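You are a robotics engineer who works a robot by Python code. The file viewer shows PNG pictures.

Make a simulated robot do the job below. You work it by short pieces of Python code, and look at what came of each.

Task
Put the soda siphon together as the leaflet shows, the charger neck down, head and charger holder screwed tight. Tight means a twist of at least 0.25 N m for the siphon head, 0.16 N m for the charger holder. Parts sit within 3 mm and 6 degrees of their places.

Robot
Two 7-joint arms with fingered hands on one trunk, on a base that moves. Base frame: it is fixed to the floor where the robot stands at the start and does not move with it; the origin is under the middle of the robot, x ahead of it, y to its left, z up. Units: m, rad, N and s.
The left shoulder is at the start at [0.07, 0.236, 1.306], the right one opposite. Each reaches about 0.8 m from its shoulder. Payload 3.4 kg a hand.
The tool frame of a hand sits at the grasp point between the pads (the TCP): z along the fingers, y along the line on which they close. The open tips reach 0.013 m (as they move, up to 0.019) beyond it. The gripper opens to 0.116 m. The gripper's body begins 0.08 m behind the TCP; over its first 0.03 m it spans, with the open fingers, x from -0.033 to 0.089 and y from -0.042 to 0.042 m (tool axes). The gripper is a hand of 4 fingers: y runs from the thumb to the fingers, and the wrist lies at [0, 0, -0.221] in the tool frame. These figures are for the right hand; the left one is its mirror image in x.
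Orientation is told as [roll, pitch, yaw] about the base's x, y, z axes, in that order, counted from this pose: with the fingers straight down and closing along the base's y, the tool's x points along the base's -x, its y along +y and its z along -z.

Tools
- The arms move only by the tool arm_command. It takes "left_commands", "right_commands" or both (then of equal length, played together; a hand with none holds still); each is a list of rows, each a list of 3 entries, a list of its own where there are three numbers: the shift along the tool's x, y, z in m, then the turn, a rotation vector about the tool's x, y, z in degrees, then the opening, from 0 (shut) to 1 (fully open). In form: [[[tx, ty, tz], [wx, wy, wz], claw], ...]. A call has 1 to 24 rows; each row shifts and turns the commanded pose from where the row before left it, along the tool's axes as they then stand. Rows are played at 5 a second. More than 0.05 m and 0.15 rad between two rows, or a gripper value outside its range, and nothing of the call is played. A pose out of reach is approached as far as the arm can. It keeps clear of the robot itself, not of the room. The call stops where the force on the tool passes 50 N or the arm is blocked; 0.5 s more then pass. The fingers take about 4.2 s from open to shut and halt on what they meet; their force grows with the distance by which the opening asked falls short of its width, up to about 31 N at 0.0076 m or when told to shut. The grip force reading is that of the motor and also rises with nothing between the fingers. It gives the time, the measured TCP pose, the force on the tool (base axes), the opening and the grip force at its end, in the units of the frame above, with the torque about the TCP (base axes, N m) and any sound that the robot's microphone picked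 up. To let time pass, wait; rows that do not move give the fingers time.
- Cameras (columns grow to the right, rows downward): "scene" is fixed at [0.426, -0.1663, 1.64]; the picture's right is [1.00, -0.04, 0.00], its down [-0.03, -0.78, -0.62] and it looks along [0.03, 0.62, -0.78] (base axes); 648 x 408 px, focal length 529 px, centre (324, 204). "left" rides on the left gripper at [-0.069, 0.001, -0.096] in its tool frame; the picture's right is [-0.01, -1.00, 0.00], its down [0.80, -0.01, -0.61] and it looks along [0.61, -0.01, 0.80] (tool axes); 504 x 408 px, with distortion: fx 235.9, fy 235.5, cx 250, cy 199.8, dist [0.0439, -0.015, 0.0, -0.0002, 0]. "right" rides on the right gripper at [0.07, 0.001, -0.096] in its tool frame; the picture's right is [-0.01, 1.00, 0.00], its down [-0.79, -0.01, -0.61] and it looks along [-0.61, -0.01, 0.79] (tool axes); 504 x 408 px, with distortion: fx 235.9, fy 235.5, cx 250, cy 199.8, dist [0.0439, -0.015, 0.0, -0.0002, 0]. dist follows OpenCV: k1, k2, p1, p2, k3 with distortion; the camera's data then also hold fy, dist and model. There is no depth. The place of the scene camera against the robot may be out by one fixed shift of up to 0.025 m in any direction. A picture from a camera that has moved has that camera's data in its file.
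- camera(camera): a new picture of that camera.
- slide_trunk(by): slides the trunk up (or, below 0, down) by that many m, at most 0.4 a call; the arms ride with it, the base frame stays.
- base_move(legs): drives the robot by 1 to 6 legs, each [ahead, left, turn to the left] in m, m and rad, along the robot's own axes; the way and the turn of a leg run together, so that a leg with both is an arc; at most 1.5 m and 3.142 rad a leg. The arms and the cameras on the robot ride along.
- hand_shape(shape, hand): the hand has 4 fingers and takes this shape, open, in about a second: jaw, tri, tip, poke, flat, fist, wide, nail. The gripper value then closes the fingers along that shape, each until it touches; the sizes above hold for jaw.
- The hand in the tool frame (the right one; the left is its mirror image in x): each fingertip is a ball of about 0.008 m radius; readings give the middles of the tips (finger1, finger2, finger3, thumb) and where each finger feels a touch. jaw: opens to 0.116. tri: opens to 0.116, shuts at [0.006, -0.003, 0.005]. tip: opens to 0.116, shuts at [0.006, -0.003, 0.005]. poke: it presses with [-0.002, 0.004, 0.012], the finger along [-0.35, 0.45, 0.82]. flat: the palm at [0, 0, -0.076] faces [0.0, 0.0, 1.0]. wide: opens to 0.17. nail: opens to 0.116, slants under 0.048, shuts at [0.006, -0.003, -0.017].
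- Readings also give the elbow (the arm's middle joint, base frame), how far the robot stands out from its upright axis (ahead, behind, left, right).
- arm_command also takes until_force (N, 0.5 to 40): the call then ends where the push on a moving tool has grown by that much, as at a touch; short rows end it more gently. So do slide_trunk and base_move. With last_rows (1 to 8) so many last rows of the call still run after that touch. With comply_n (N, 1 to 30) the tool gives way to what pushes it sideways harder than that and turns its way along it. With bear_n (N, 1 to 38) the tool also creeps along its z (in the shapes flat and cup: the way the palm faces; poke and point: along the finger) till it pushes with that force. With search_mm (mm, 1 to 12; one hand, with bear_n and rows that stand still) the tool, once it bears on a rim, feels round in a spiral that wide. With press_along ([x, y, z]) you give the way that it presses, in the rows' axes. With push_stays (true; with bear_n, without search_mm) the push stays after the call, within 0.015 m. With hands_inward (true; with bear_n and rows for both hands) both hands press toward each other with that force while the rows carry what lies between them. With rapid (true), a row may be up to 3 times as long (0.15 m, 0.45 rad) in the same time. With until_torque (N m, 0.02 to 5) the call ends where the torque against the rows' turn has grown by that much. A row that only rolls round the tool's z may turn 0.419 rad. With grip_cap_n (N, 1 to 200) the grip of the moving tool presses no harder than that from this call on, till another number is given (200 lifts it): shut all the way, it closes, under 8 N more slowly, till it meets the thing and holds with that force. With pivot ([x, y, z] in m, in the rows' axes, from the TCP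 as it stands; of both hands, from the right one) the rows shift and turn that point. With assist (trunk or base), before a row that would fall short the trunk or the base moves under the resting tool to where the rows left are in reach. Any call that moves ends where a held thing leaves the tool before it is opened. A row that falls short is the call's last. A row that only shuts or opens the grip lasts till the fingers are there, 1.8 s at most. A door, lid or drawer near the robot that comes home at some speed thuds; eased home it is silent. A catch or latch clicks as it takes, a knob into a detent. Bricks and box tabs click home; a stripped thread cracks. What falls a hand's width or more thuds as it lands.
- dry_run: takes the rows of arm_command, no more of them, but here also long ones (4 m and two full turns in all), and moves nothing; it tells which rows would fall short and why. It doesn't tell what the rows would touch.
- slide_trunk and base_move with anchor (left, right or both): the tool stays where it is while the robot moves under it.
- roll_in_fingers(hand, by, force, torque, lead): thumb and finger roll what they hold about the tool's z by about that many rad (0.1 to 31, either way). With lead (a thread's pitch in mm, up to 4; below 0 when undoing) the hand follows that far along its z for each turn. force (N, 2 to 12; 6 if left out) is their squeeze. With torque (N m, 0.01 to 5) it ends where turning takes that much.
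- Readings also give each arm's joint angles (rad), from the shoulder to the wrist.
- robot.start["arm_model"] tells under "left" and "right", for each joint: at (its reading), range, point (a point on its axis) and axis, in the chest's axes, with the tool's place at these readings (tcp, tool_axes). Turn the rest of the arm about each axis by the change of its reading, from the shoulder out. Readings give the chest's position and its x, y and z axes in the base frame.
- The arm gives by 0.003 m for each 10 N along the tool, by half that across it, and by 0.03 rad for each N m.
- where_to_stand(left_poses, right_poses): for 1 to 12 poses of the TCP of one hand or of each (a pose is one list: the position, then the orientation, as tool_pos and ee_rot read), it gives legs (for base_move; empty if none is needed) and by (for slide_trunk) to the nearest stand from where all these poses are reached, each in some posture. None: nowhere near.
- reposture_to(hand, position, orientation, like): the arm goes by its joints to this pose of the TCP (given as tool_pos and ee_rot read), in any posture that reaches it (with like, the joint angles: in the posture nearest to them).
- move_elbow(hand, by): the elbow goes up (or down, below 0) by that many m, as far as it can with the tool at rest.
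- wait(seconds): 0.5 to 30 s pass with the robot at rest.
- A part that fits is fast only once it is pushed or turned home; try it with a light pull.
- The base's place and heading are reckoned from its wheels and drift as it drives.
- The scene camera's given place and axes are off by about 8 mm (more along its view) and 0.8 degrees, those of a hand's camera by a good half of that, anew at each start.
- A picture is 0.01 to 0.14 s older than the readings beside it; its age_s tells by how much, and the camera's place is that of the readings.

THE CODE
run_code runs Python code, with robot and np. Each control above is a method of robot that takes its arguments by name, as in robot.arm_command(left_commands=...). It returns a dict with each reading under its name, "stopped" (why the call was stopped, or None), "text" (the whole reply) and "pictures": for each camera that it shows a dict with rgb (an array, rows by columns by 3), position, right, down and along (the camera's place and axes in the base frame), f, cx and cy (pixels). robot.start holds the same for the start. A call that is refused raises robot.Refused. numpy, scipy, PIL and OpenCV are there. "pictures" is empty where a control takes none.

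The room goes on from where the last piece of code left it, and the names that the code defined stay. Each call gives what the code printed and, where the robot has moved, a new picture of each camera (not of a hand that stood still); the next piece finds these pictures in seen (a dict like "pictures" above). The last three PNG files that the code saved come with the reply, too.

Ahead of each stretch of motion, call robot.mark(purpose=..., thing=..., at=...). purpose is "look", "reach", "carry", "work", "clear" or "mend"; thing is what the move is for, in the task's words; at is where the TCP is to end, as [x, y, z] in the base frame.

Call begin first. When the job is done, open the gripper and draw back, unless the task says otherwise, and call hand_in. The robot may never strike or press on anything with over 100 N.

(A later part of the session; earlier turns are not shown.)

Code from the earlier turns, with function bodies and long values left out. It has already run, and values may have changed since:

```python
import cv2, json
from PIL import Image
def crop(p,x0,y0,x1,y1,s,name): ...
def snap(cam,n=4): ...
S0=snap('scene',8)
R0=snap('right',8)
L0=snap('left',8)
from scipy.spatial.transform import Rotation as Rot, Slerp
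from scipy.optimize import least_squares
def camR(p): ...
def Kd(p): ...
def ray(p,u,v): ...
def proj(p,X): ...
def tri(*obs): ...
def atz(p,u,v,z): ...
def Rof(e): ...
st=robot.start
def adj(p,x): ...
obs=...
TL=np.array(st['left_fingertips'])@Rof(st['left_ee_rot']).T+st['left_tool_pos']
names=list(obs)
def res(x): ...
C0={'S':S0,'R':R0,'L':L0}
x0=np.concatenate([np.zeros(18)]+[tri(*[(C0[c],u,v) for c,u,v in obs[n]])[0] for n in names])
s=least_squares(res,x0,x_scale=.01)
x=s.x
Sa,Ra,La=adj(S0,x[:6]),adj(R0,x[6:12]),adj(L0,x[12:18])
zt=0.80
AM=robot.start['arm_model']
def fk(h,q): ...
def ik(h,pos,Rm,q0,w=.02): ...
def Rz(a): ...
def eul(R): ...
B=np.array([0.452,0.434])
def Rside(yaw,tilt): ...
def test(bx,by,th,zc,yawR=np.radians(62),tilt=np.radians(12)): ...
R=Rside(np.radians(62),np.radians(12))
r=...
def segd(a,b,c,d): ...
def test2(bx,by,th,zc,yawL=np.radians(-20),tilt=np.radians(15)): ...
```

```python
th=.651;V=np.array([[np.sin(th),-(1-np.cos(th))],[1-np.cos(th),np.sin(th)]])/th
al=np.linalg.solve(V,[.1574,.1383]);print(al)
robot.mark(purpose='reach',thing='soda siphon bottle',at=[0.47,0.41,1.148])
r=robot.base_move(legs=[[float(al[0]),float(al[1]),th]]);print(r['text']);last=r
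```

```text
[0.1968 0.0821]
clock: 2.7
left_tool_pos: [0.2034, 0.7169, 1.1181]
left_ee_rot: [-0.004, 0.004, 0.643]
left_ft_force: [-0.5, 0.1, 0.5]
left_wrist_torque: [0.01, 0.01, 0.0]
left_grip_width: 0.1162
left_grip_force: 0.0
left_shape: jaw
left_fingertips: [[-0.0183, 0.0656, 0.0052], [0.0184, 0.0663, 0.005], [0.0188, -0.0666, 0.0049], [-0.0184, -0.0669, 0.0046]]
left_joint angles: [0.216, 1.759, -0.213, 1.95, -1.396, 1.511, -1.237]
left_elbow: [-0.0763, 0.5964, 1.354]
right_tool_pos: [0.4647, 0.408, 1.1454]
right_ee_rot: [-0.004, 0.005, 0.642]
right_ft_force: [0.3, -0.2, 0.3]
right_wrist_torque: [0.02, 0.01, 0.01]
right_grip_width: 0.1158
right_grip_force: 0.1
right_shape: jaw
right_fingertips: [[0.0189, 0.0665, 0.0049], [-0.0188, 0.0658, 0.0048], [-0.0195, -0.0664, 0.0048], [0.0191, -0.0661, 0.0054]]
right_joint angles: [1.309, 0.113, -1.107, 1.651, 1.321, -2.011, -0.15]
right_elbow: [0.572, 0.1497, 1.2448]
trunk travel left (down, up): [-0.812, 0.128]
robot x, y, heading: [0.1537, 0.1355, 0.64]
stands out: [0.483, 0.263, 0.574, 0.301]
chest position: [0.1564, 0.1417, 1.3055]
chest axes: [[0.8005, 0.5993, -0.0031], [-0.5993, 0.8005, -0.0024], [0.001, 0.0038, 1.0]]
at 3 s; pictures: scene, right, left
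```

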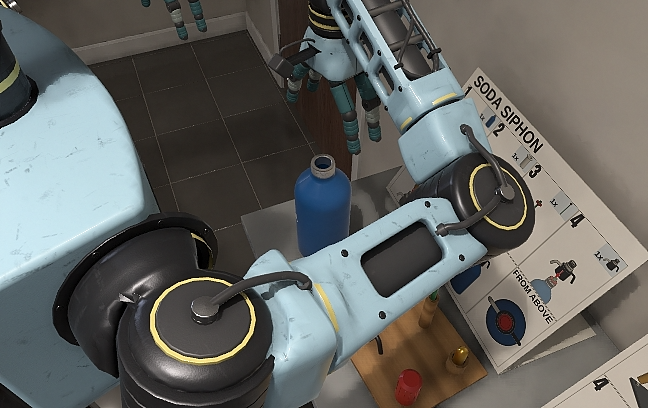

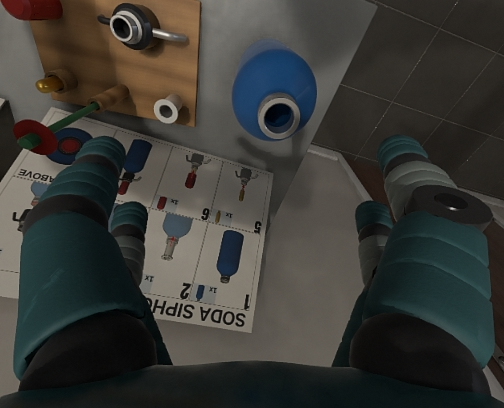

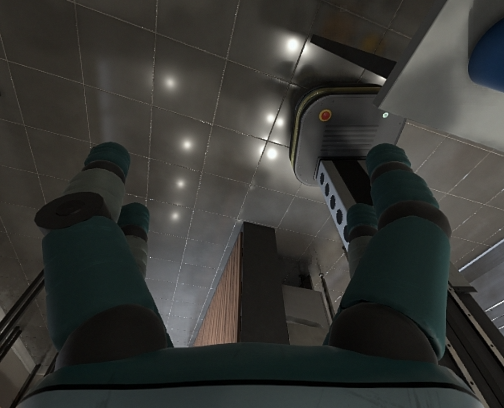

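```python
def snapH(h,n=6):
    p=snap(h,n); p['tp']=np.array(last[h+'_tool_pos']); p['tR']=Rof(last[h+'_ee_rot']); p['tips']=np.array(last[h+'_fingertips']); p['hand']=h; return p
for p,h in [(R0,'right'),(L0,'left')]:
    p['tp']=np.array(st[h+'_tool_pos']); p['tR']=Rof(st[h+'_ee_rot']); p['tips']=np.array(st[h+'_fingertips']); p['hand']=h
S1=snap('scene',6);R1=snapH('right');L1=snapH('left');st1=last
print(S1['position'],R1['position'],R1['tR'].T@(R1['position']-R1['tp']),R0['tR'].T@(R0['position']-R0['tp']))
crop(R1,0,0,210,170,6,'a.png');crop(R1,220,0,390,170,6,'b.png');crop(S1,230,70,400,270,6,'c.png')
```

```text
[ 0.4259 -0.1663  1.64  ] [0.4097 0.3684 1.2434] [ 0.0683  0.0008 -0.0977] [ 0.0696  0.0014 -0.096 ]
at 3 s; pictures: a.png, b.png, c.png
```

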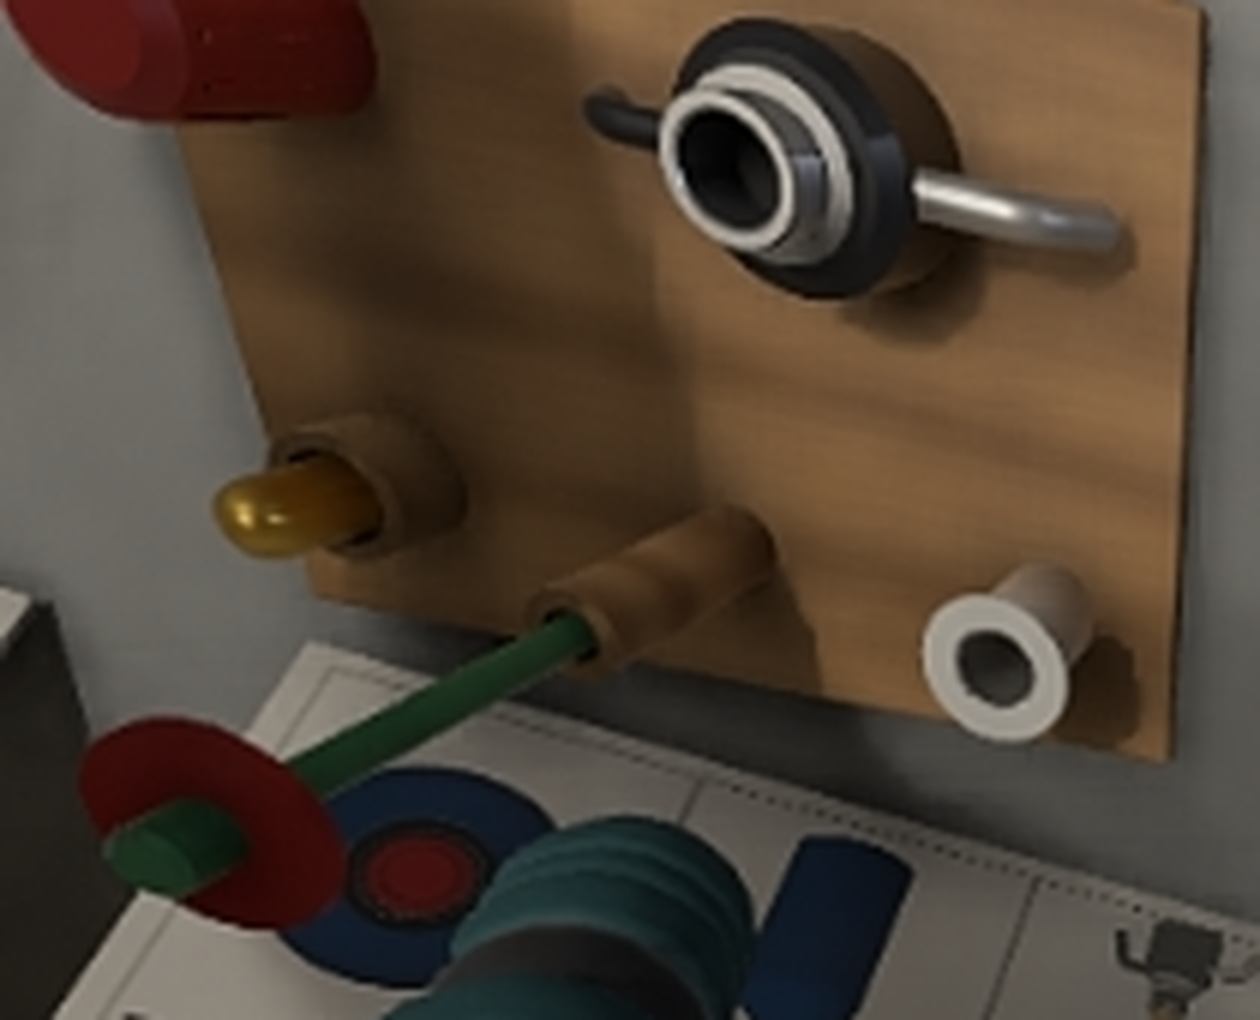

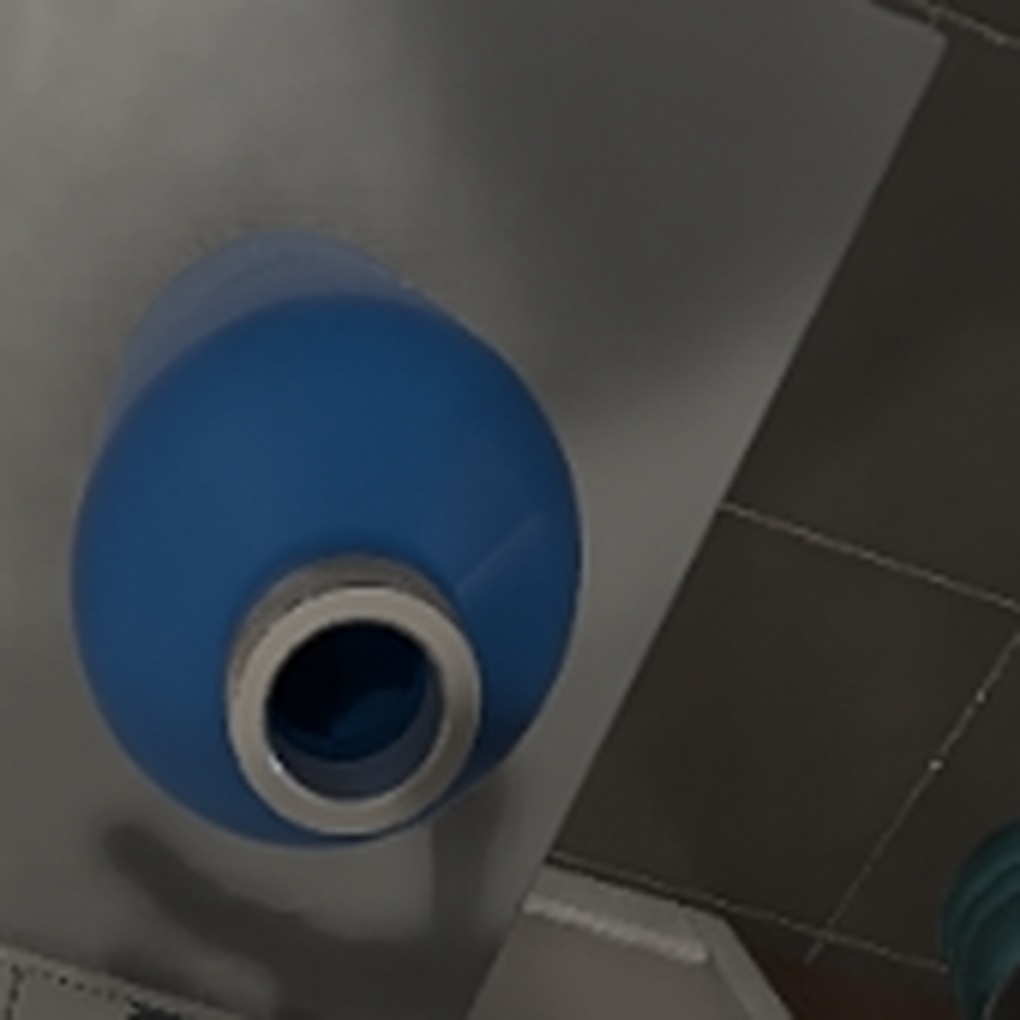

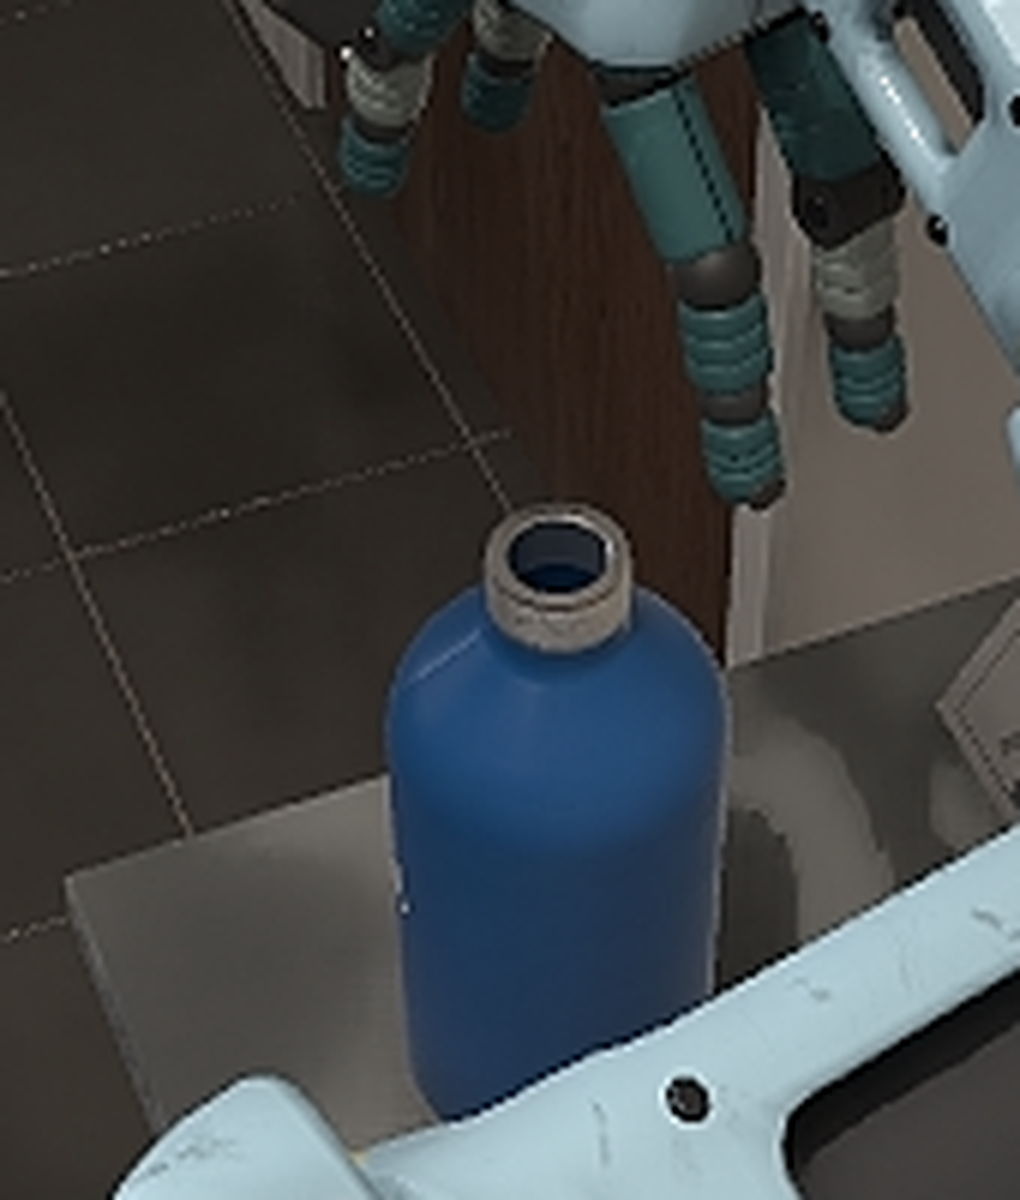

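```python
from scipy.ndimage import map_coordinates, gaussian_filter1d
MNT={h:(p['tR'].T@(p['position']-p['tp']),p['tR'].T@camR(p)) for h,p in [('right',R0),('left',L0)]}
def toolof(p):
    t,Rm=MNT[p['hand']]; R=camR(p)@Rm.T; return p['position']-R@t,R
for p in (R1,L1): p['tp'],p['tR']=toolof(p)
print(R1['tp'],eul(R1['tR']),L1['tp'],eul(L1['tR']))
R0['old']=L0['old']=True
def cal(p,c):
    if 'hand' not in p: return adj(p,c[:6])
    k=6 if p['hand']=='right' else 12
    q=adj(p,np.concatenate([p['tR']@c[k:k+3],p['tR']@c[k+3:k+6]]))
    if p.get('old'):
        o=np.array([.5,.3,0]); d=Rz(c[20])@(q['position']-o)+o+[c[18],c[19],0]-q['position']
        q=adj(q,np.array([*d,0,0,c[20]]))
    return q
def rays(p,uv):
    K,d=Kd(p); n=cv2.undistortPoints(np.array(uv,float).reshape(-1,1,2),K,d)[:,0]
    r=np.c_[n,np.ones(len(n))]@camR(p).T; return r/np.linalg.norm(r,axis=1)[:,None]
def circ(c,r,n=60,a0=0,a1=2*np.pi):
    a=np.linspace(a0,a1,n,endpoint=False); return np.array(c)+r*np.c_[np.cos(a),np.sin(a),0*a]
def edges(p,uv,w=2.,thr=6,closed=True,chan=None,sign=0):
    im=p['rgb'].astype(float); t=np.gradient(uv,axis=0); nn=np.c_[t[:,1],-t[:,0]]; nn/=np.linalg.norm(nn,axis=1)[:,None]
    if closed and np.sum((uv-uv.mean(0))*nn)<0: nn=-nn
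    s=np.arange(-w-1,w+1.01,.1); out=[]
    for a,n in zip(uv,nn):
        xy=a+s[:,None]*n-.5
        if xy.min()<0 or xy[:,0].max()>im.shape[1]-1 or xy[:,1].max()>im.shape[0]-1: continue
        v=np.stack([map_coordinates(im[...,k],[xy[:,1],xy[:,0]],order=1) for k in range(3)],1)
        g=gaussian_filter1d(v,5,axis=0,order=1)*10
        g=np.linalg.norm(g,axis=1)/1.73 if chan is None else sign*(g@np.array(chan))
        g=g[10:-10]; i=g.argmax()
        if g[i]>thr and 0<i<len(g)-1: out.append(a+s[10+i]*n)
    return np.array(out)
def show(p,box,s,name,pts=(),curves=()):
    x0,y0,x1,y1=[int(b) for b in box]
    im=np.array(Image.fromarray(p['rgb']).crop((x0,y0,x1,y1)).resize((int((x1-x0)*s),int((y1-y0)*s)),Image.BICUBIC))
    for c in curves: cv2.polylines(im,[np.int32((np.array(c)-[x0,y0])*s)],True,(0,255,255),1)
    for c in pts:
        for u in np.atleast_2d(c): cv2.circle(im,tuple(int(k) for k in (u-[x0,y0])*s),2,(255,0,255),-1)
    if name: Image.fromarray(im).save(name)
    return im
def sheet(ims,name,nc=4):
    H=max(i.shape[0] for i in ims);W=max(i.shape[1] for i in ims);nr=-(-len(ims)//nc);o=np.zeros((H*nr,W*min(nc,len(ims)),3),np.uint8)
    for k,i in enumerate(ims): o[k//nc*H:k//nc*H+i.shape[0],k%nc*W:k%nc*W+i.shape[1]]=i
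    Image.fromarray(o).save(name)
PIC={'S0':S0,'S1':S1,'R0':R0,'L0':L0,'R1':R1,'L1':L1}
PO={n:[(c+'0',u,v,.8) for c,u,v in o] for n,o in obs.items()}
PO['mouth']=[('S0',323.0,162.8,1),('L0',249.7,29,2),('R1',220+354/6,710/6,1)]
PO['c1'].append(('R1',1204/6,10/6,.7)); PO['c3'].append(('R1',312/6,595/6,.7)); PO['leaf'].append(('R1',306/6,642/6,.7))
PO['charger'].append(('R1',265/6,515/6,1)); PO['tcorner']=[('L0',209,131,.7),('R1',220+946/6,40/6,.7),('S1',230+65/6,70+879/6,.7)]
PO['leaf2']=[('S1',230+937/6,70+707/6,.7),('R1',273.3,169.3,1.5)]
PO['sleeve']=[('S0',340+422/7,240+190/7,1),('R1',996/6,667/6,1)]
PO['headtop']=[('S0',340+186/7,240+477/7,1),('R1',728/6,170/6,1)]
PO['risertop']=[('S0',340+754/7,240+86/7,.6),('R1',151/6,860/6,.7)]
PO['disc']=[('S0',340+742/7,240+125/7,1),('R1',214/6,824/6,1.5)]
PO['standtop']=[('S0',340+651/7,240+404/7,1),('R1',573/6,632/6,1)]
TO=[('S0',TL[2],262.8,152.1,1.5,True),('S0',TL[3],289.8,151.5,1.5,True)]
T1=R1['tips']@R1['tR'].T+R1['tp']
print(proj(Sa,T1))
TO+=[('S1',T1[0],230+374/6,70+172/6,1.5,False),('S1',T1[1],230+497/6,70+106/6,1.5,False),('S1',T1[2],230+877/6,70+402/6,1.5,False),('S1',T1[3],230+751/6,70+476/6,1.5,False)]
CO={}   # circles: name -> dict(x=[x,y,z,r], obs=[(pic,uv)])
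CAL=np.zeros(21);CAL[:6]=x[:6];PX={}
def BA(verbose=True):
    global CAL
    pn=list(PO);cn=list(CO)
    for n in pn:
        if n not in PX: PX[n]=tri(*[(cal(PIC[c],CAL),u,v) for c,u,v,_ in PO[n]])[0]
    used={o[0] for n in pn for o in PO[n]}|{o[0] for n in cn for o in CO[n]['obs']}|{o[0] for o in TO}
    def res(z,rep=False):
        c=z[:21];C={k:cal(PIC[k],c) for k in used}
        r=[c[:3]/.015,c[3:6]/.01,c[6:9]/.003,c[9:12]/.006,c[12:15]/.003,c[15:18]/.006,c[18:20]/.005,c[20:]/.01]
        for i,n in enumerate(pn):
            e=[(proj(C[k],z[21+3*i:24+3*i])[0]-[u,v]) for k,u,v,sg in PO[n]]
            r+=[a/o[3] for a,o in zip(e,PO[n])]
            if rep: print(n,z[21+3*i:24+3*i],np.round(np.linalg.norm(e,axis=1),1))
        for k,X,u,v,sg,old in TO:
            if old: o=np.array([.5,.3,0]);X=Rz(c[20])@(X-o)+o+[c[18],c[19],0]
            r.append((proj(C[k],X)[0]-[u,v])/sg)
        b=21+3*len(pn)
        for i,n in enumerate(cn):
            y=z[b+4*i:b+4*i+4];ee=[]
            for k,uv in CO[n]['obs']:
                d=rays(C[k],uv);o=C[k]['position'];t=(y[2]-o[2])/d[:,2];X=o+d*t[:,None]
                e=(np.linalg.norm(X[:,:2]-y[:2],axis=1)-y[3])/t*C[k]['f']; ee.append((k,round(float(e.mean()),2),round(float(e.std()),2)))
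                r.append((e-.6*e.mean())/.3*np.sqrt(2/len(e)))
            if rep: print('O',n,y,ee)
        return np.concatenate(r)
    z0=np.concatenate([CAL]+[PX[n] for n in pn]+[CO[n]['x'] for n in cn])
    s=least_squares(res,z0,x_scale=.01,loss='soft_l1',f_scale=1.5,max_nfev=15);z=s.x;CAL=z[:21]
    for i,n in enumerate(pn): PX[n]=z[21+3*i:24+3*i]
    b=21+3*len(pn)
    for i,n in enumerate(cn): CO[n]['x']=z[b+4*i:b+4*i+4]
    sd=np.sqrt(np.diag(np.linalg.pinv(s.jac.T@s.jac)))
    print('cost',s.cost,'\n',CAL[:18].reshape(3,6),CAL[18:],'\nsd right',sd[6:12])
    if verbose: res(z,True)
BA()
```

```text
[0.4662 0.4085 1.1471] [-0.0052  0.0036  0.6436] [0.2019 0.7188 1.1193] [-0.003   0.0045  0.643 ]
[[293.4657  97.6834]
 [314.351   87.2358]
 [376.6424 135.2647]
 [354.7899 148.4609]]
cost 8.833523533563248 
 [[ 0.0019  0.0303 -0.0091  0.0052 -0.0032 -0.0037]
 [-0.0012 -0.      0.0004  0.0019 -0.0028 -0.0046]
 [-0.0023 -0.001  -0.0022  0.0003 -0.0002  0.0016]] [ 0.0013 -0.0004 -0.0066] 
sd right [0.0019 0.002  0.0021 0.0038 0.0045 0.0045]
mouth [0.4538 0.4328 1.0247] [0.2 0.8 0.2]
c1 [0.4406 0.3033 0.8114] [0.4 0.3 0.3]
c3 [0.702  0.1649 0.8153] [0.9 0.7 0.5]
holder [0.5694 0.1403 0.8715] [0.4 0.3]
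charger [0.6525 0.1791 0.87  ] [0.3 0.4 0.3]
stand [0.6147 0.2521 0.8225] [0.6 0.5]
lever [0.5367 0.2031 0.8233] [0.5 0.4]
leaf [0.7208 0.1644 0.8116] [0.6 0.3 0.1]
tcorner [0.2952 0.5084 0.7962] [0.4 0.3 0.4]
leaf2 [0.5883 0.5581 0.8102] [0.3 2.3]
sleeve [0.5799 0.3316 0.871 ] [0. 0.]
headtop [0.5143 0.2501 0.8863] [0.1 0.1]
risertop [0.6158 0.2548 1.0295] [0. 0.]
disc [0.6159 0.2547 1.0156] [0.1 0.2]
standtop [0.6166 0.2549 0.9025] [0.1 0. ]
at 3 s; pictures: none, as the robot has not moved
```

```python
def addc(n,k,x=None,w=1.5,a=(0,2*np.pi),thr=6,N=60,**kw):
    if n not in CO: CO[n]={'x':np.array(x,float),'obs':[]}
    y=np.array(CO[n]['x'] if x is None else x,float); p=cal(PIC[k],CAL)
    for it,ww in enumerate([w,min(w,1.2),1.]):
        uv=edges(p,proj(p,circ(y[:3],y[3],N,*a)),ww,thr,**kw)
        d=rays(p,uv);o=p['position'];t=(y[2]-o[2])/d[:,2];X=o+d*t[:,None]
        s=least_squares(lambda q:(np.linalg.norm(X[:,:2]-q[:2],axis=1)-q[2])/t*p['f'],y[[0,1,3]],loss='cauchy',f_scale=.3,x_scale=.001)
        y[[0,1,3]]=s.x
    uv=uv[np.abs(s.fun)<.6]
    CO[n]['obs']=[o for o in CO[n]['obs'] if o[0]!=k]+[(k,uv)]
    print(n,k,y,len(uv),round(s.fun.std(),2))
    c=proj(p,circ(y[:3],y[3]));m=c.mean(0);h=int(np.abs(c-m).max()+5)
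    return show(p,(m[0]-h,m[1]-h,m[0]+h,m[1]+h),150/h,None,pts=[uv])
ims=[]
for n,pt,r_,ks in [('neckin','mouth',.0135,['S0','L0','R1']),('neckout','mouth',.019,['L0','R1']),('slv_out','sleeve',.0175,['S0','R1']),('slv_in','sleeve',.009,['S0','R1']),('disc','disc',.017,['S0','R1']),('hd_in','headtop',.0098,['S0','R1'])]:
    for k in ks: ims.append(addc(n,k,[*PX[pt],r_]))
sheet(ims,'a.png',5)
for n in ['mouth','sleeve','disc','headtop']: PO.pop(n)
BA()
```

```text
neckin S0 [0.4538 0.4326 1.0247 0.0132] 60 0.19
neckin L0 [0.4534 0.4329 1.0247 0.014 ] 41 0.29
neckin R1 [0.4543 0.433  1.0247 0.0137] 60 0.13
neckout L0 [0.4528 0.433  1.0247 0.0188] 47 0.08
neckout R1 [0.4546 0.4336 1.0247 0.0188] 56 0.23
slv_out S0 [0.5798 0.3313 0.871  0.0179] 60 0.18
slv_out R1 [0.5808 0.3318 0.871  0.0179] 60 0.11
slv_in S0 [0.5796 0.3308 0.871  0.0094] 60 0.15
slv_in R1 [0.5805 0.3317 0.871  0.0096] 60 0.12
disc S0 [0.6158 0.2548 1.0156 0.0183] 54 0.36
disc R1 [0.6144 0.2561 1.0156 0.0177] 35 0.21
hd_in S0 [0.5141 0.2499 0.8863 0.0095] 60 0.11
hd_in R1 [0.5144 0.2503 0.8863 0.01  ] 60 0.1
cost 14.810877975629229 
 [[-0.0006  0.0267 -0.0114  0.0109 -0.0057 -0.006 ]
 [-0.0012  0.0003  0.0004  0.0025 -0.0029 -0.0051]
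 [-0.0034 -0.0011 -0.0018  0.0006  0.0026  0.0012]] [ 0.0016 -0.0003 -0.0055] 
sd right [0.0016 0.0017 0.0019 0.0037 0.0042 0.0046]
c1 [0.4408 0.3033 0.8114] [0.4 0.3 0.3]
c3 [0.702  0.1652 0.8157] [0.8 0.6 0.5]
holder [0.5692 0.1403 0.8723] [0.4 0.3]
charger [0.6526 0.1793 0.8703] [0.3 0.4 0.3]
stand [0.6154 0.2531 0.8216] [0.5 0.4]
lever [0.537  0.2036 0.8234] [0.3 0.3]
leaf [0.7209 0.1648 0.812 ] [0.7 0.3 0.1]
tcorner [0.2965 0.5071 0.8007] [0.4 0.2 0.2]
leaf2 [0.5894 0.559  0.812 ] [0.4 3.3]
risertop [0.6161 0.2548 1.0291] [0.1 0.1]
standtop [0.6168 0.2551 0.9026] [0.2 0.1]
O neckin [0.4541 0.433  1.0251 0.0137] [('S0', -0.33, 0.19), ('L0', 0.26, 0.23), ('R1', -0.1, 0.15)]
O neckout [0.4537 0.4329 1.0279 0.0185] [('L0', -0.04, 0.12), ('R1', 0.05, 0.19)]
O slv_out [0.5805 0.3319 0.8716 0.0179] [('S0', 0.0, 0.19), ('R1', -0.0, 0.12)]
O slv_in [0.5804 0.3318 0.871  0.0095] [('S0', -0.06, 0.16), ('R1', 0.06, 0.13)]
O disc [0.6162 0.2555 1.0141 0.0182] [('S0', 0.15, 0.31), ('R1', -0.15, 0.21)]
O hd_in [0.5144 0.2504 0.8863 0.0097] [('S0', -0.14, 0.12), ('R1', 0.15, 0.1)]
at 3 s; pictures: a.png
```

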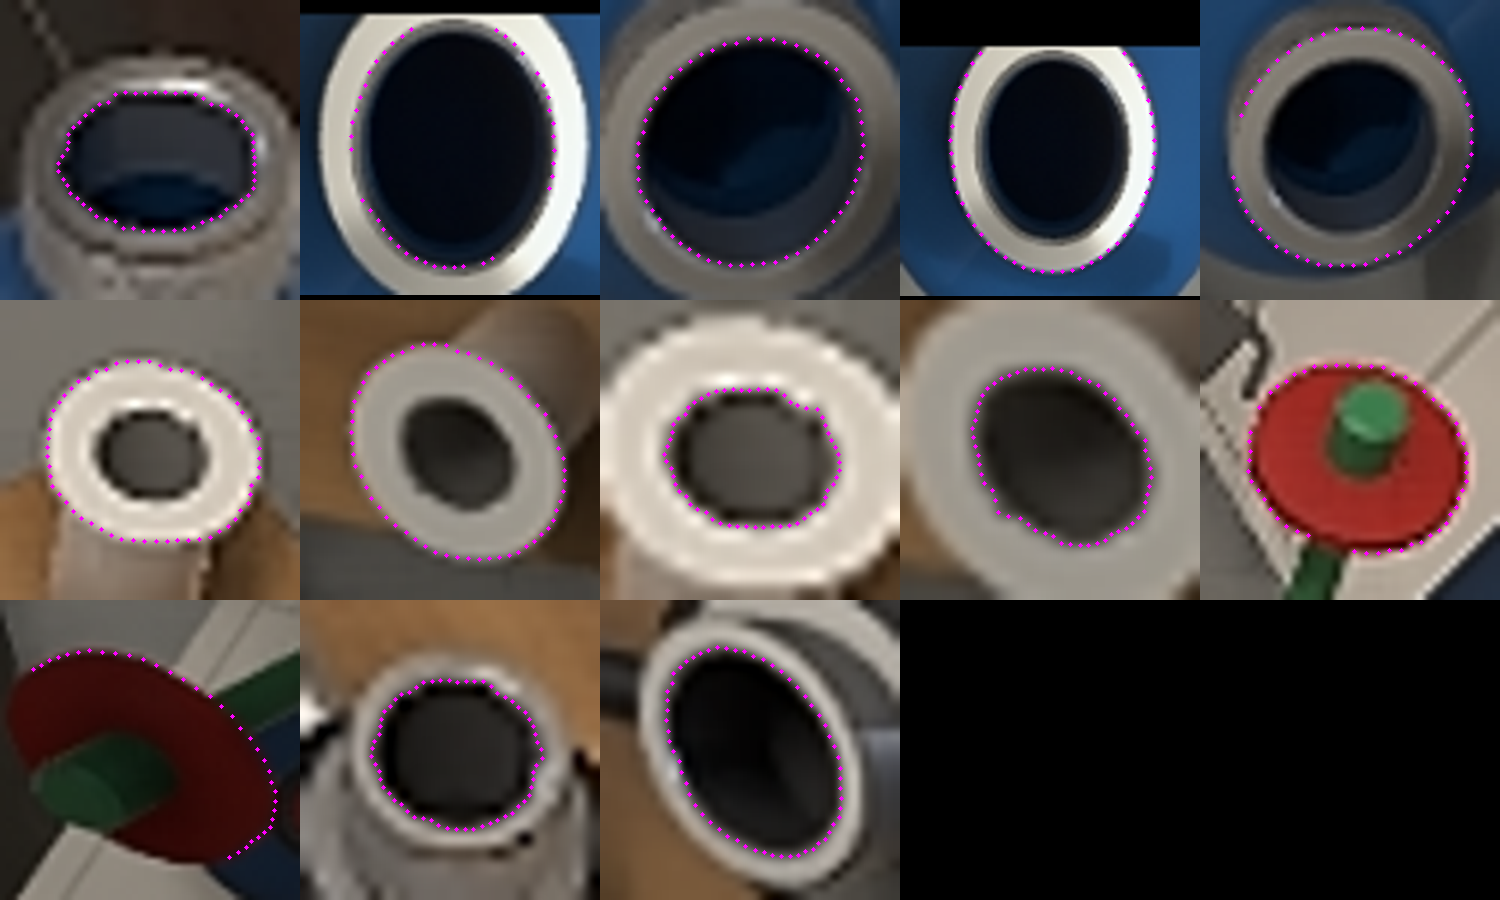

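```python
CL={'left':1.,'right':1.}
def pose(h): return np.array(last[h+'_tool_pos']),Rof(last[h+'_ee_rot'])
def bez(P,s):
    P=[np.array(p,float) for p in P]
    while len(P)>1: P=[a+(b-a)*s for a,b in zip(P[:-1],P[1:])]
    return P[0]
def ease(n):
    if n<=3: return np.arange(1,n+1)/n
    k=max(1,n//4); v=np.minimum(1,np.minimum(np.arange(1,n+1),np.arange(n,0,-1))/(k+1)); return np.cumsum(v)/v.sum()
def rows(h,ctrl,R1=None,claw=None,n=10,start=None,rspan=(0,1),cspan=(0,1)):
    p0,Rs=start if start is not None else pose(h); R1=Rs if R1 is None else R1; c0=CL[h]; c1=c0 if claw is None else claw
    ss=np.linspace(0,1,300);Q=np.array([bez([p0]+list(ctrl),s) for s in ss]);L=np.r_[0,np.cumsum(np.linalg.norm(np.diff(Q,axis=0),axis=1)+1e-9)]
    w=Rot.from_matrix(Rs.T@R1).as_rotvec();out=[];p,R=p0,Rs
    for e in ease(n):
        q=np.array([np.interp(e*L[-1],L,Q[:,k]) for k in range(3)]);Rn=Rs@Rot.from_rotvec(w*np.clip((e-rspan[0])/(rspan[1]-rspan[0]),0,1)).as_matrix()
        out.append([(R.T@(q-p)).tolist(),np.degrees(Rot.from_matrix(R.T@Rn).as_rotvec()).tolist(),float(np.clip(c0+(c1-c0)*np.clip((e-cspan[0])/(cspan[1]-cspan[0]),0,1),0,1))]);p,R=q,Rn
    return out
def rep(r,hs):
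    skip=('trunk travel','robot x','stands out','chest axes')+tuple(h+'_' for h in ('left','right') if h not in hs)
    print('\n'.join(l for l in r['text'].split('\n') if not l.startswith(skip)))
def go(left=None,right=None,quiet=False,**kw):
    global last
    a={}
    if left: a['left_commands']=left
    if right: a['right_commands']=right
    last=robot.arm_command(**a,**kw)
    if left: CL['left']=left[-1][2]
    if right: CL['right']=right[-1][2]
    if not quiet or last['stopped']: rep(last,[k[:-9] for k in a])
    return last
B=np.array([.454,.433]); RL=Rside(np.radians(-20),np.radians(10)); GL=np.array([*B,.885])
preL=GL-.095*RL[:,2]
lr=rows('left',[preL-.08*RL[:,2]+[0,0,.02],preL],RL,n=18,start=(L1['tp'],L1['tR']),rspan=(0,.95))
YAW=.437;RD=Rof([0,0,YAW]); pS=np.array([.5805,.3319,.93])
rr=rows('right',[[.57,.345,1.12],pS],RD,.36,n=18,start=(R1['tp'],R1['tR']),rspan=(0,.6),cspan=(0,.8))
print(robot.dry_run(left_commands=lr,right_commands=rr)['text'])
print(np.max([np.linalg.norm(a[1]) for a in lr]),np.max([np.linalg.norm(a[0]) for a in lr]))
```

```text
left hand would fall short: row 12, 13, 14, 15, 16, 17 (row 12: joint 3, 7 at its end (1 is at the shoulder); short by 0.019 m and 0.087 rad; another posture of the arm reaches the last pose; with assist the robot looks for a place from which the rows are in reach)
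left fingertips at the last pose, as now bent (base frame): [[0.397, 0.521, 0.92], [0.391, 0.523, 0.883], [0.346, 0.399, 0.882], [0.352, 0.396, 0.92]]
right fingertips at the last pose, as now bent (base frame): [[0.534, 0.382, 0.925], [0.569, 0.398, 0.925], [0.624, 0.278, 0.925], [0.59, 0.262, 0.925]]
7.174341938222282 0.02699486758421926
at 3 s; pictures: scene
```

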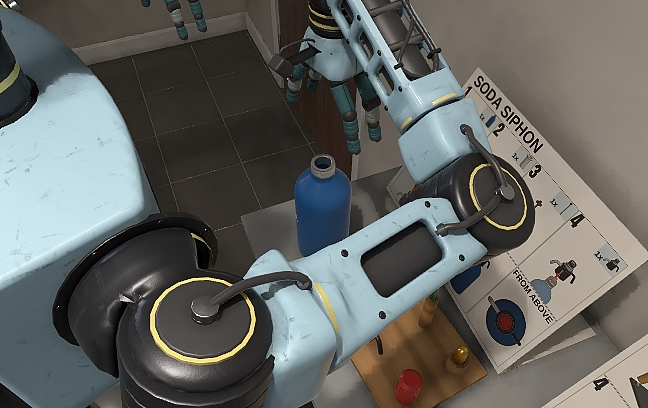

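```python
def short(t): return [l[:260] for l in t.split('\n') if 'fingertips' not in l]
for yw in [-20,-35,-50,-65]:
  for tl in [10,20]:
    RL=Rside(np.radians(yw),np.radians(tl)); preL=GL-.095*RL[:,2]
    lr=rows('left',[preL-.08*RL[:,2]+[0,0,.02],preL],RL,n=18,start=(L1['tp'],L1['tR']),rspan=(0,.95))+[[[0,0,.026],[0,0,0],1]]*4
    print(yw,tl,short(robot.dry_run(left_commands=lr)['text']))
def seq(pts,start,R):
    p,R0_=start;o=[]
    for q in pts:
        q=np.array(q);o.append([(R0_.T@(q-p)).tolist(),np.degrees(Rot.from_matrix(R0_.T@R).as_rotvec()).tolist(),.3]);p=q;R0_=R
    return o
print(short(robot.dry_run(right_commands=seq([[.58,.332,.87],[.58,.332,1.1],[*B,1.1],[*B,1.03],[*B,1.1],[.616,.255,1.08],[.616,.255,1.015],[.616,.255,1.13],[.55,.33,1.25],[*B,1.25],[*B,1.04]],(R1['tp'],R1['tR']),RD))['text']))
```

```text
-20 10 ['left hand would fall short: row 12, 13, 14, 15, 16, 17, 19, 20, 21, 22 (row 12: joint 3, 7 at its end (1 is at the shoulder); short by 0.019 m and 0.087 rad; another posture of the arm reaches the last pose; with assist the robot looks for a place from which t']
-20 20 ['every row is in reach']
-35 10 ['left hand would fall short: row 12, 13, 14, 15, 16, 17, 19, 20, 21, 22 (row 12: joint 3, 7 at its end (1 is at the shoulder); short by 0.026 m and 0.14 rad; another posture of the arm reaches the last pose; with assist the robot looks for a place from which th']
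-35 20 ['left hand would fall short: row 13, 14, 15, 16 (row 13: joint 7 at its end (1 is at the shoulder); short by 0.024 m and 0.122 rad; another posture of the arm reaches the last pose; with assist the robot looks for a place from which the rows are in reach)']
-50 10 ['left hand would fall short: row 14, 15, 16, 17, 20 (row 14: joint 7 at its end (1 is at the shoulder); short by 0.018 m and 0.122 rad; another posture of the arm reaches the last pose; with assist the robot looks for a place from which the rows are in reach)']
-50 20 ['left hand would fall short: row 15, 16, 17, 20 (row 15: joint 7 at its end (1 is at the shoulder); short by 0.015 m and 0.087 rad; another posture of the arm reaches the last pose; with assist the robot looks for a place from which the rows are in reach)']
-65 10 ['left hand would fall short: row 13, 14, 15, 16, 17, 18, 19, 20, 21, 22 (row 13: joint 7 at its end (1 is at the shoulder); short by 0.008 m and 0.052 rad; another posture of the arm reaches the last pose; with assist the robot looks for a place from which the ']
-65 20 ['left hand would fall short: row 14, 15, 16, 17, 18, 19, 20, 21, 22 (row 14: joint 7 at its end (1 is at the shoulder); short by 0.014 m and 0.087 rad; another posture of the arm reaches the last pose; with assist the robot looks for a place from which the rows']
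['every row is in reach']
at 3 s; pictures: scene
```

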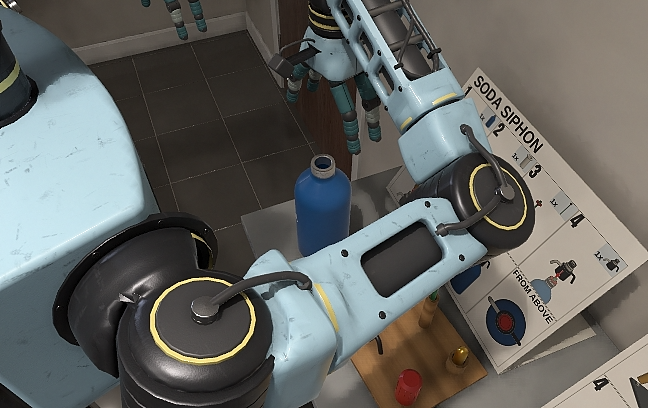

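```python
for yw in [-15,-10,-5,0,10]:
  for tl in [10,15,20]:
    RL=Rside(np.radians(yw),np.radians(tl)); preL=GL-.095*RL[:,2]
    lr=rows('left',[preL-.08*RL[:,2]+[0,0,.02],preL],RL,n=18,start=(L1['tp'],L1['tR']),rspan=(0,.95))+[[[0,0,.026],[0,0,0],1]]*4
    print(yw,tl,[t[:150] for t in short(robot.dry_run(left_commands=lr)['text'])])
# bottle profile
Sa=cal(S1,CAL);Ra=cal(R1,CAL)
cs=[circ([*B,z],r_) for z,r_ in [(.806,.047),(.885,.047),(.96,.047),(1.01,.02),(1.027,.0185)]]
sheet([show(Sa,(280,140,370,270),7,None,curves=[proj(Sa,c) for c in cs]),show(Ra,(220,25,330,155),7,None,curves=[proj(Ra,c) for c in cs])],'a.png')
```

```text
-15 10 ['every row is in reach']
-15 15 ['every row is in reach']
-15 20 ['every row is in reach']
-10 10 ['every row is in reach']
-10 15 ['left hand would fall short: row 9, 13, 14, 15, 16, 17, 18, 19, 20, 21, 22 (row 9: joint 4 at its end (1 is at the shoulder); short by 0.026 m and 0.10']
-10 20 ['left hand would fall short: row 9, 10, 14, 15, 16, 17, 18, 19, 20, 21, 22 (row 9: joint 4 at its end (1 is at the shoulder); short by 0.029 m and 0.10']
-5 10 ['left hand would fall short: row 8, 9, 10, 11, 14, 15, 16, 17, 18, 19, 20, 21, 22 (row 8: joint 4 at its end (1 is at the shoulder); short by 0.024 m a']
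-5 15 ['left hand would fall short: row 8, 9, 10, 11, 12, 16, 17, 18, 19, 20, 21, 22 (row 8: joint 4 at its end (1 is at the shoulder); short by 0.024 m and 0']
-5 20 ['left hand would fall short: row 8, 9, 10, 11, 12, 13, 20, 21, 22 (row 8: joint 4 at its end (1 is at the shoulder); short by 0.023 m and 0.087 rad; an']
0 10 ['left hand would fall short: row 7, 8, 9, 10, 11, 12, 13, 14, 21, 22 (row 7: joint 4 at its end (1 is at the shoulder); short by 0.011 m and 0.035 rad;']
0 15 ['left hand would fall short: row 7, 8, 9, 10, 11, 12, 13, 14, 15 (row 7: joint 4 at its end (1 is at the shoulder); short by 0.01 m and 0.035 rad; anot']
0 20 ['left hand would fall short: row 7, 8, 9, 10, 11, 12, 13, 14, 15 (row 7: joint 4 at its end (1 is at the shoulder); short by 0.008 m and 0.035 rad; ano']
10 10 ['left hand would fall short: row 7, 8, 9, 10, 11, 12, 13, 14, 15, 16 (row 7: joint 4 at its end (1 is at the shoulder); short by 0.031 m and 0.105 rad;']
10 15 ['left hand would fall short: row 7, 8, 9, 10, 11, 12, 13, 14, 15, 16 (row 7: joint 4 at its end (1 is at the shoulder); short by 0.028 m and 0.105 rad;']
10 20 ['left hand would fall short: row 7, 8, 9, 10, 11, 12, 13, 14, 15, 16 (row 7: joint 4 at its end (1 is at the shoulder); short by 0.025 m and 0.087 rad;']
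at 3 s; pictures: scene, a.png
```

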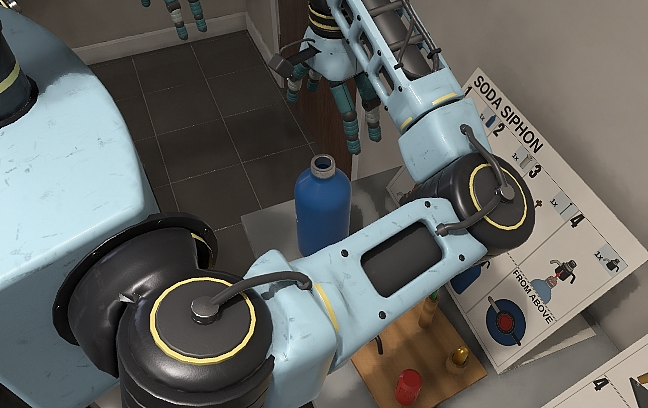

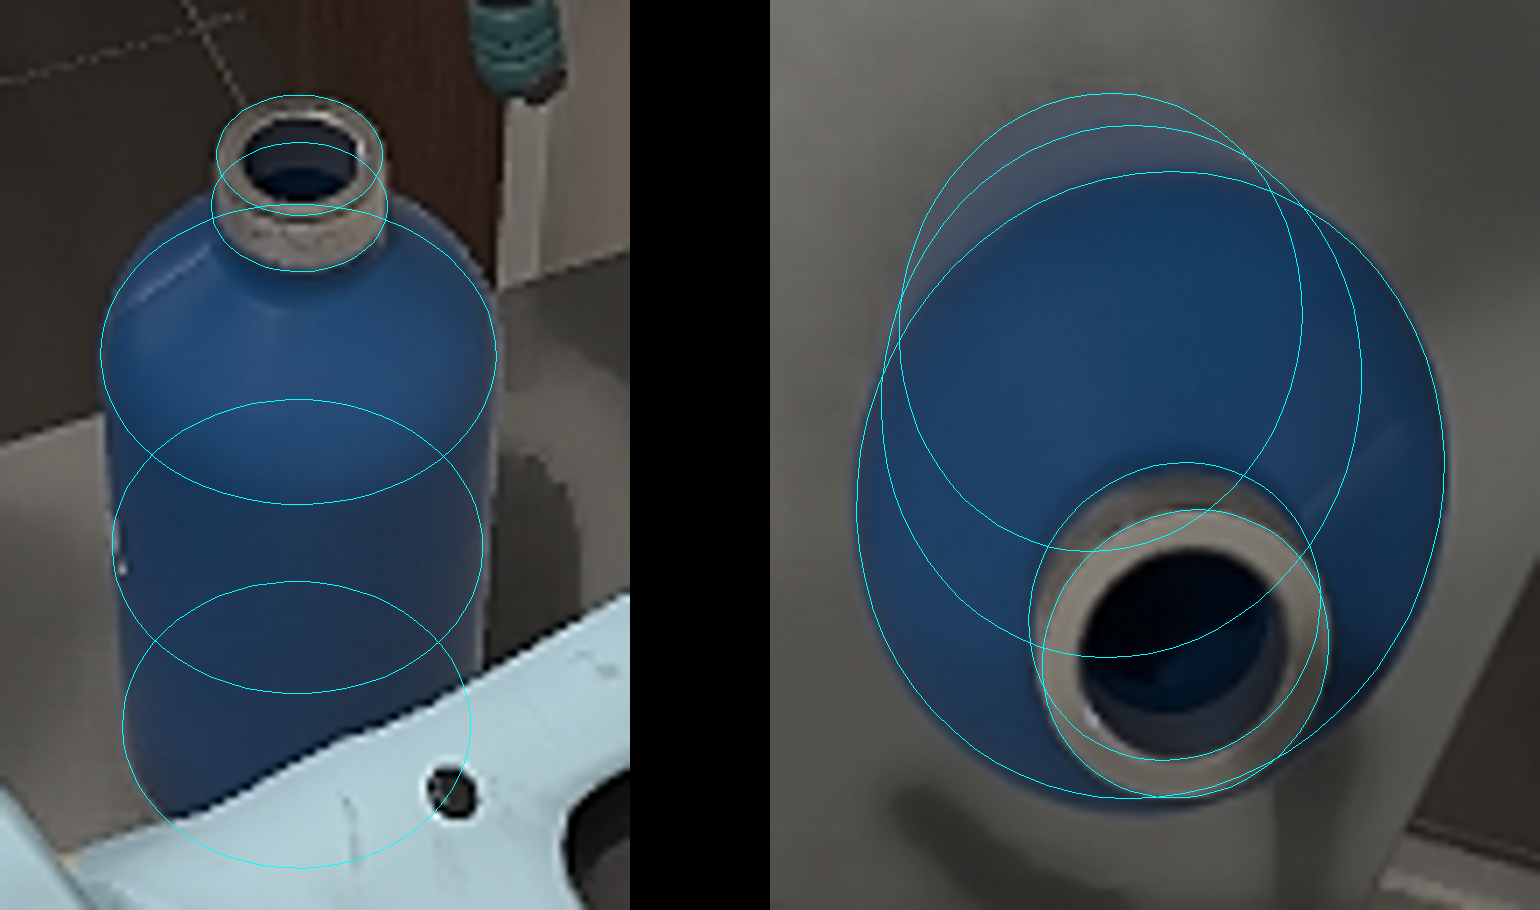

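```python
ok=[]
for yw in [-15,-10,-5,0,5]:
    RL=Rside(np.radians(yw),np.radians(12)); preL=GL-.095*RL[:,2]
    lr=rows('left',[[.31,.62,.93],preL],RL,n=18,start=(L1['tp'],L1['tR']),rspan=(0,1))
    t=short(robot.dry_run(left_commands=lr+[[[0,0,.026],[0,0,0],1]]*4)['text']);print(yw,t)
    if t==['every row is in reach']: ok.append(yw)
if ok:
    yw=ok[len(ok)//2];print('use',yw)
    RL=Rside(np.radians(yw),np.radians(12)); preL=GL-.095*RL[:,2]
    lr=rows('left',[[.31,.62,.93],preL],RL,n=18,start=(L1['tp'],L1['tR']),rspan=(0,1))
    robot.mark(purpose='reach',thing='neck sleeve (right hand) and bottle (left hand)',at=pS.tolist())
    go(lr,rr)
```

```text
-15 ['left hand would fall short: row 13, 14, 15, 16, 17, 18, 19, 20, 21, 22 (row 13: joint 1 at its end (1 is at the shoulder); short by 0.024 m and 0.087 rad; another posture of the arm reaches the last pose; with assist the robot looks for a place from which the ']
-10 ['left hand would fall short: row 13, 14, 15, 16, 17, 18, 19, 20, 21, 22 (row 13: joint 1 at its end (1 is at the shoulder); short by 0.029 m and 0.105 rad; another posture of the arm reaches the last pose; with assist the robot looks for a place from which the ']
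-5 ['left hand would fall short: row 12, 13, 14, 15, 16, 17, 18, 19, 20, 21, 22 (row 12: joint 1 at its end (1 is at the shoulder); short by 0.006 m and 0.017 rad; another posture of the arm reaches the last pose; with assist the robot looks for a place from which ']
0 ['left hand would fall short: row 12, 13, 14, 15, 16, 17, 18, 19, 20, 21, 22 (row 12: joint 1 at its end (1 is at the shoulder); short by 0.013 m and 0.052 rad; another posture of the arm reaches the last pose; with assist the robot looks for a place from which ']
5 ['left hand would fall short: row 12, 13, 14, 15, 16, 17, 18, 19, 20, 21, 22 (row 12: joint 1 at its end (1 is at the shoulder); short by 0.021 m and 0.07 rad; another posture of the arm reaches the last pose; with assist the robot looks for a place from which t']
at 3 s; pictures: scene
```

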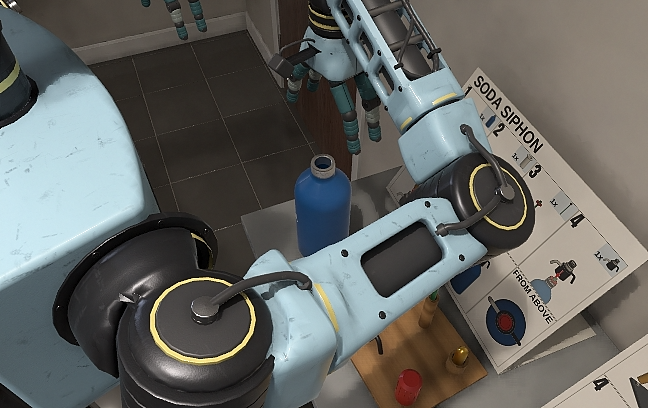

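```python
Cc=np.array(last['chest position']);Q=np.array(last['chest axes']);q0=np.array(last['left_joint angles'])
for yw in [-10,0]:
    RL=Rside(np.radians(yw),np.radians(10)); preL=GL-.095*RL[:,2]
    q,e,er=ik('left',Q@(preL-Cc),Q@RL,np.array([0,.7,-1.1,1.8,-2.1,-.5,-1.5]))
    print(yw,q,e,er,ik('left',Q@(GL+.008*RL[:,2]-Cc),Q@RL,q)[0])
    for s in np.linspace(0,1,7):
        p,R,pts=fk('left',q0+(q-q0)*s);print('  ',Q.T@p+Cc,Q.T@R[:,2],'elbow',Q.T@pts[3]+Cc)
```

```text
-10 [-0.0812  1.0622 -1.0535  1.86   -2.3064 -0.5257 -1.8515] 8.529088210012625e-06 2.8320611437310345e-05 [ 0.1188  0.7529 -1.0859  1.6512 -2.3204 -0.3475 -1.8534]
   [0.2023 0.7141 1.12  ] [-0.0014 -0.0028 -1.    ] elbow [-0.0777  0.5957  1.3553]
   [0.2453 0.7256 1.0421] [ 0.196   0.0374 -0.9799] elbow [-0.0741  0.603   1.3193]
   [0.284  0.7152 0.974 ] [ 0.3887  0.061  -0.9194] elbow [-0.0711  0.6041  1.2826]
   [0.318  0.6799 0.9207] [ 0.5766  0.0508 -0.8155] elbow [-0.0687  0.5992  1.2464]
   [0.3453 0.6198 0.8878] [ 0.7505 -0.0005 -0.6609] elbow [-0.0668  0.5885  1.2116]
   [0.3617 0.5397 0.8804] [ 0.8903 -0.084  -0.4476] elbow [-0.0656  0.5724  1.1791]
   [0.3619 0.4492 0.9015] [ 0.9698 -0.171  -0.1737] elbow [-0.0649  0.5514  1.1496]
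0 [-0.3391  0.9203 -0.8531  1.9234 -2.0938 -0.5065 -2.1985] 2.13466075742554e-05 0.00010985297886377617 [-0.0972  0.624  -0.8731  1.6939 -2.0801 -0.3151 -2.2378]
   [0.2023 0.7141 1.12  ] [-0.0014 -0.0028 -1.    ] elbow [-0.0777  0.5957  1.3553]
   [0.2517 0.7072 1.035 ] [ 0.2094 -0.0236 -0.9776] elbow [-0.0729  0.604   1.3127]
   [0.2935 0.6784 0.9629] [ 0.4142 -0.049  -0.9089] elbow [-0.071   0.6025  1.2692]
   [0.3266 0.6303 0.9096] [ 0.6063 -0.0737 -0.7918] elbow [-0.0718  0.5914  1.2269]
   [0.3497 0.5681 0.8803] [ 0.7755 -0.086  -0.6255] elbow [-0.0752  0.5711  1.1879]
   [0.3616 0.4993 0.8778] [ 0.9075 -0.0682 -0.4145] elbow [-0.0806  0.5425  1.1539]
   [0.3605 0.433  0.9015] [ 0.9848 -0.0001 -0.1736] elbow [-0.0873  0.5068  1.1265]
at 3 s; pictures: none, as the robot has not moved
```

```python
RL=Rside(np.radians(-10),np.radians(10)); preL=GL-.105*RL[:,2]+[0,0,.01]
q,e,er=ik('left',Q@(preL-Cc),Q@RL,np.array([0,.7,-1.1,1.8,-2.1,-.5,-1.5]))
robot.mark(purpose='reach',thing='soda siphon bottle',at=preL.tolist())
last=robot.reposture_to(hand='left',position=preL.tolist(),orientation=eul(RL).tolist(),like=q.tolist());print(last['text'])
print(preL,eul(RL))
```

```text
clock: 5.2
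left_tool_pos: [0.3528, 0.4524, 0.9134]
left_ee_rot: [0.014, -1.4, -0.189]
left_ft_force: [0.5, -1.0, 0.2]
left_wrist_torque: [0.03, -0.03, -0.02]
left_grip_width: 0.1162
left_grip_force: 0.0
left_shape: jaw
left_fingertips: [[-0.0183, 0.0656, 0.0052], [0.0184, 0.0663, 0.005], [0.0188, -0.0666, 0.0049], [-0.0184, -0.0669, 0.0046]]
left_joint angles: [-0.136, 1.11, -1.011, 1.916, -2.293, -0.531, -1.869]
left_elbow: [-0.0771, 0.557, 1.1618]
right_tool_pos: [0.4659, 0.4071, 1.1469]
right_ee_rot: [-0.003, 0.003, 0.642]
right_ft_force: [-0.2, 0.1, -0.6]
right_wrist_torque: [-0.01, 0.01, 0.01]
right_grip_width: 0.1158
right_grip_force: 0.0
right_shape: jaw
right_fingertips: [[0.0189, 0.0665, 0.0049], [-0.0188, 0.0658, 0.0048], [-0.0195, -0.0664, 0.0048], [0.0191, -0.0661, 0.0054]]
right_joint angles: [1.309, 0.113, -1.107, 1.649, 1.321, -2.011, -0.152]
right_elbow: [0.572, 0.1497, 1.2448]
trunk travel left (down, up): [-0.812, 0.128]
robot x, y, heading: [0.1537, 0.1355, 0.64]
stands out: [0.451, 0.263, 0.545, 0.302]
chest position: [0.1566, 0.14, 1.3065]
chest axes: [[0.8006, 0.5992, -0.002], [-0.5992, 0.8006, -0.0013], [0.0008, 0.0022, 1.0]]
[0.3522 0.451  0.9132] [ 0.     -1.3963 -0.1745]
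at 5 s; pictures: scene, left
```

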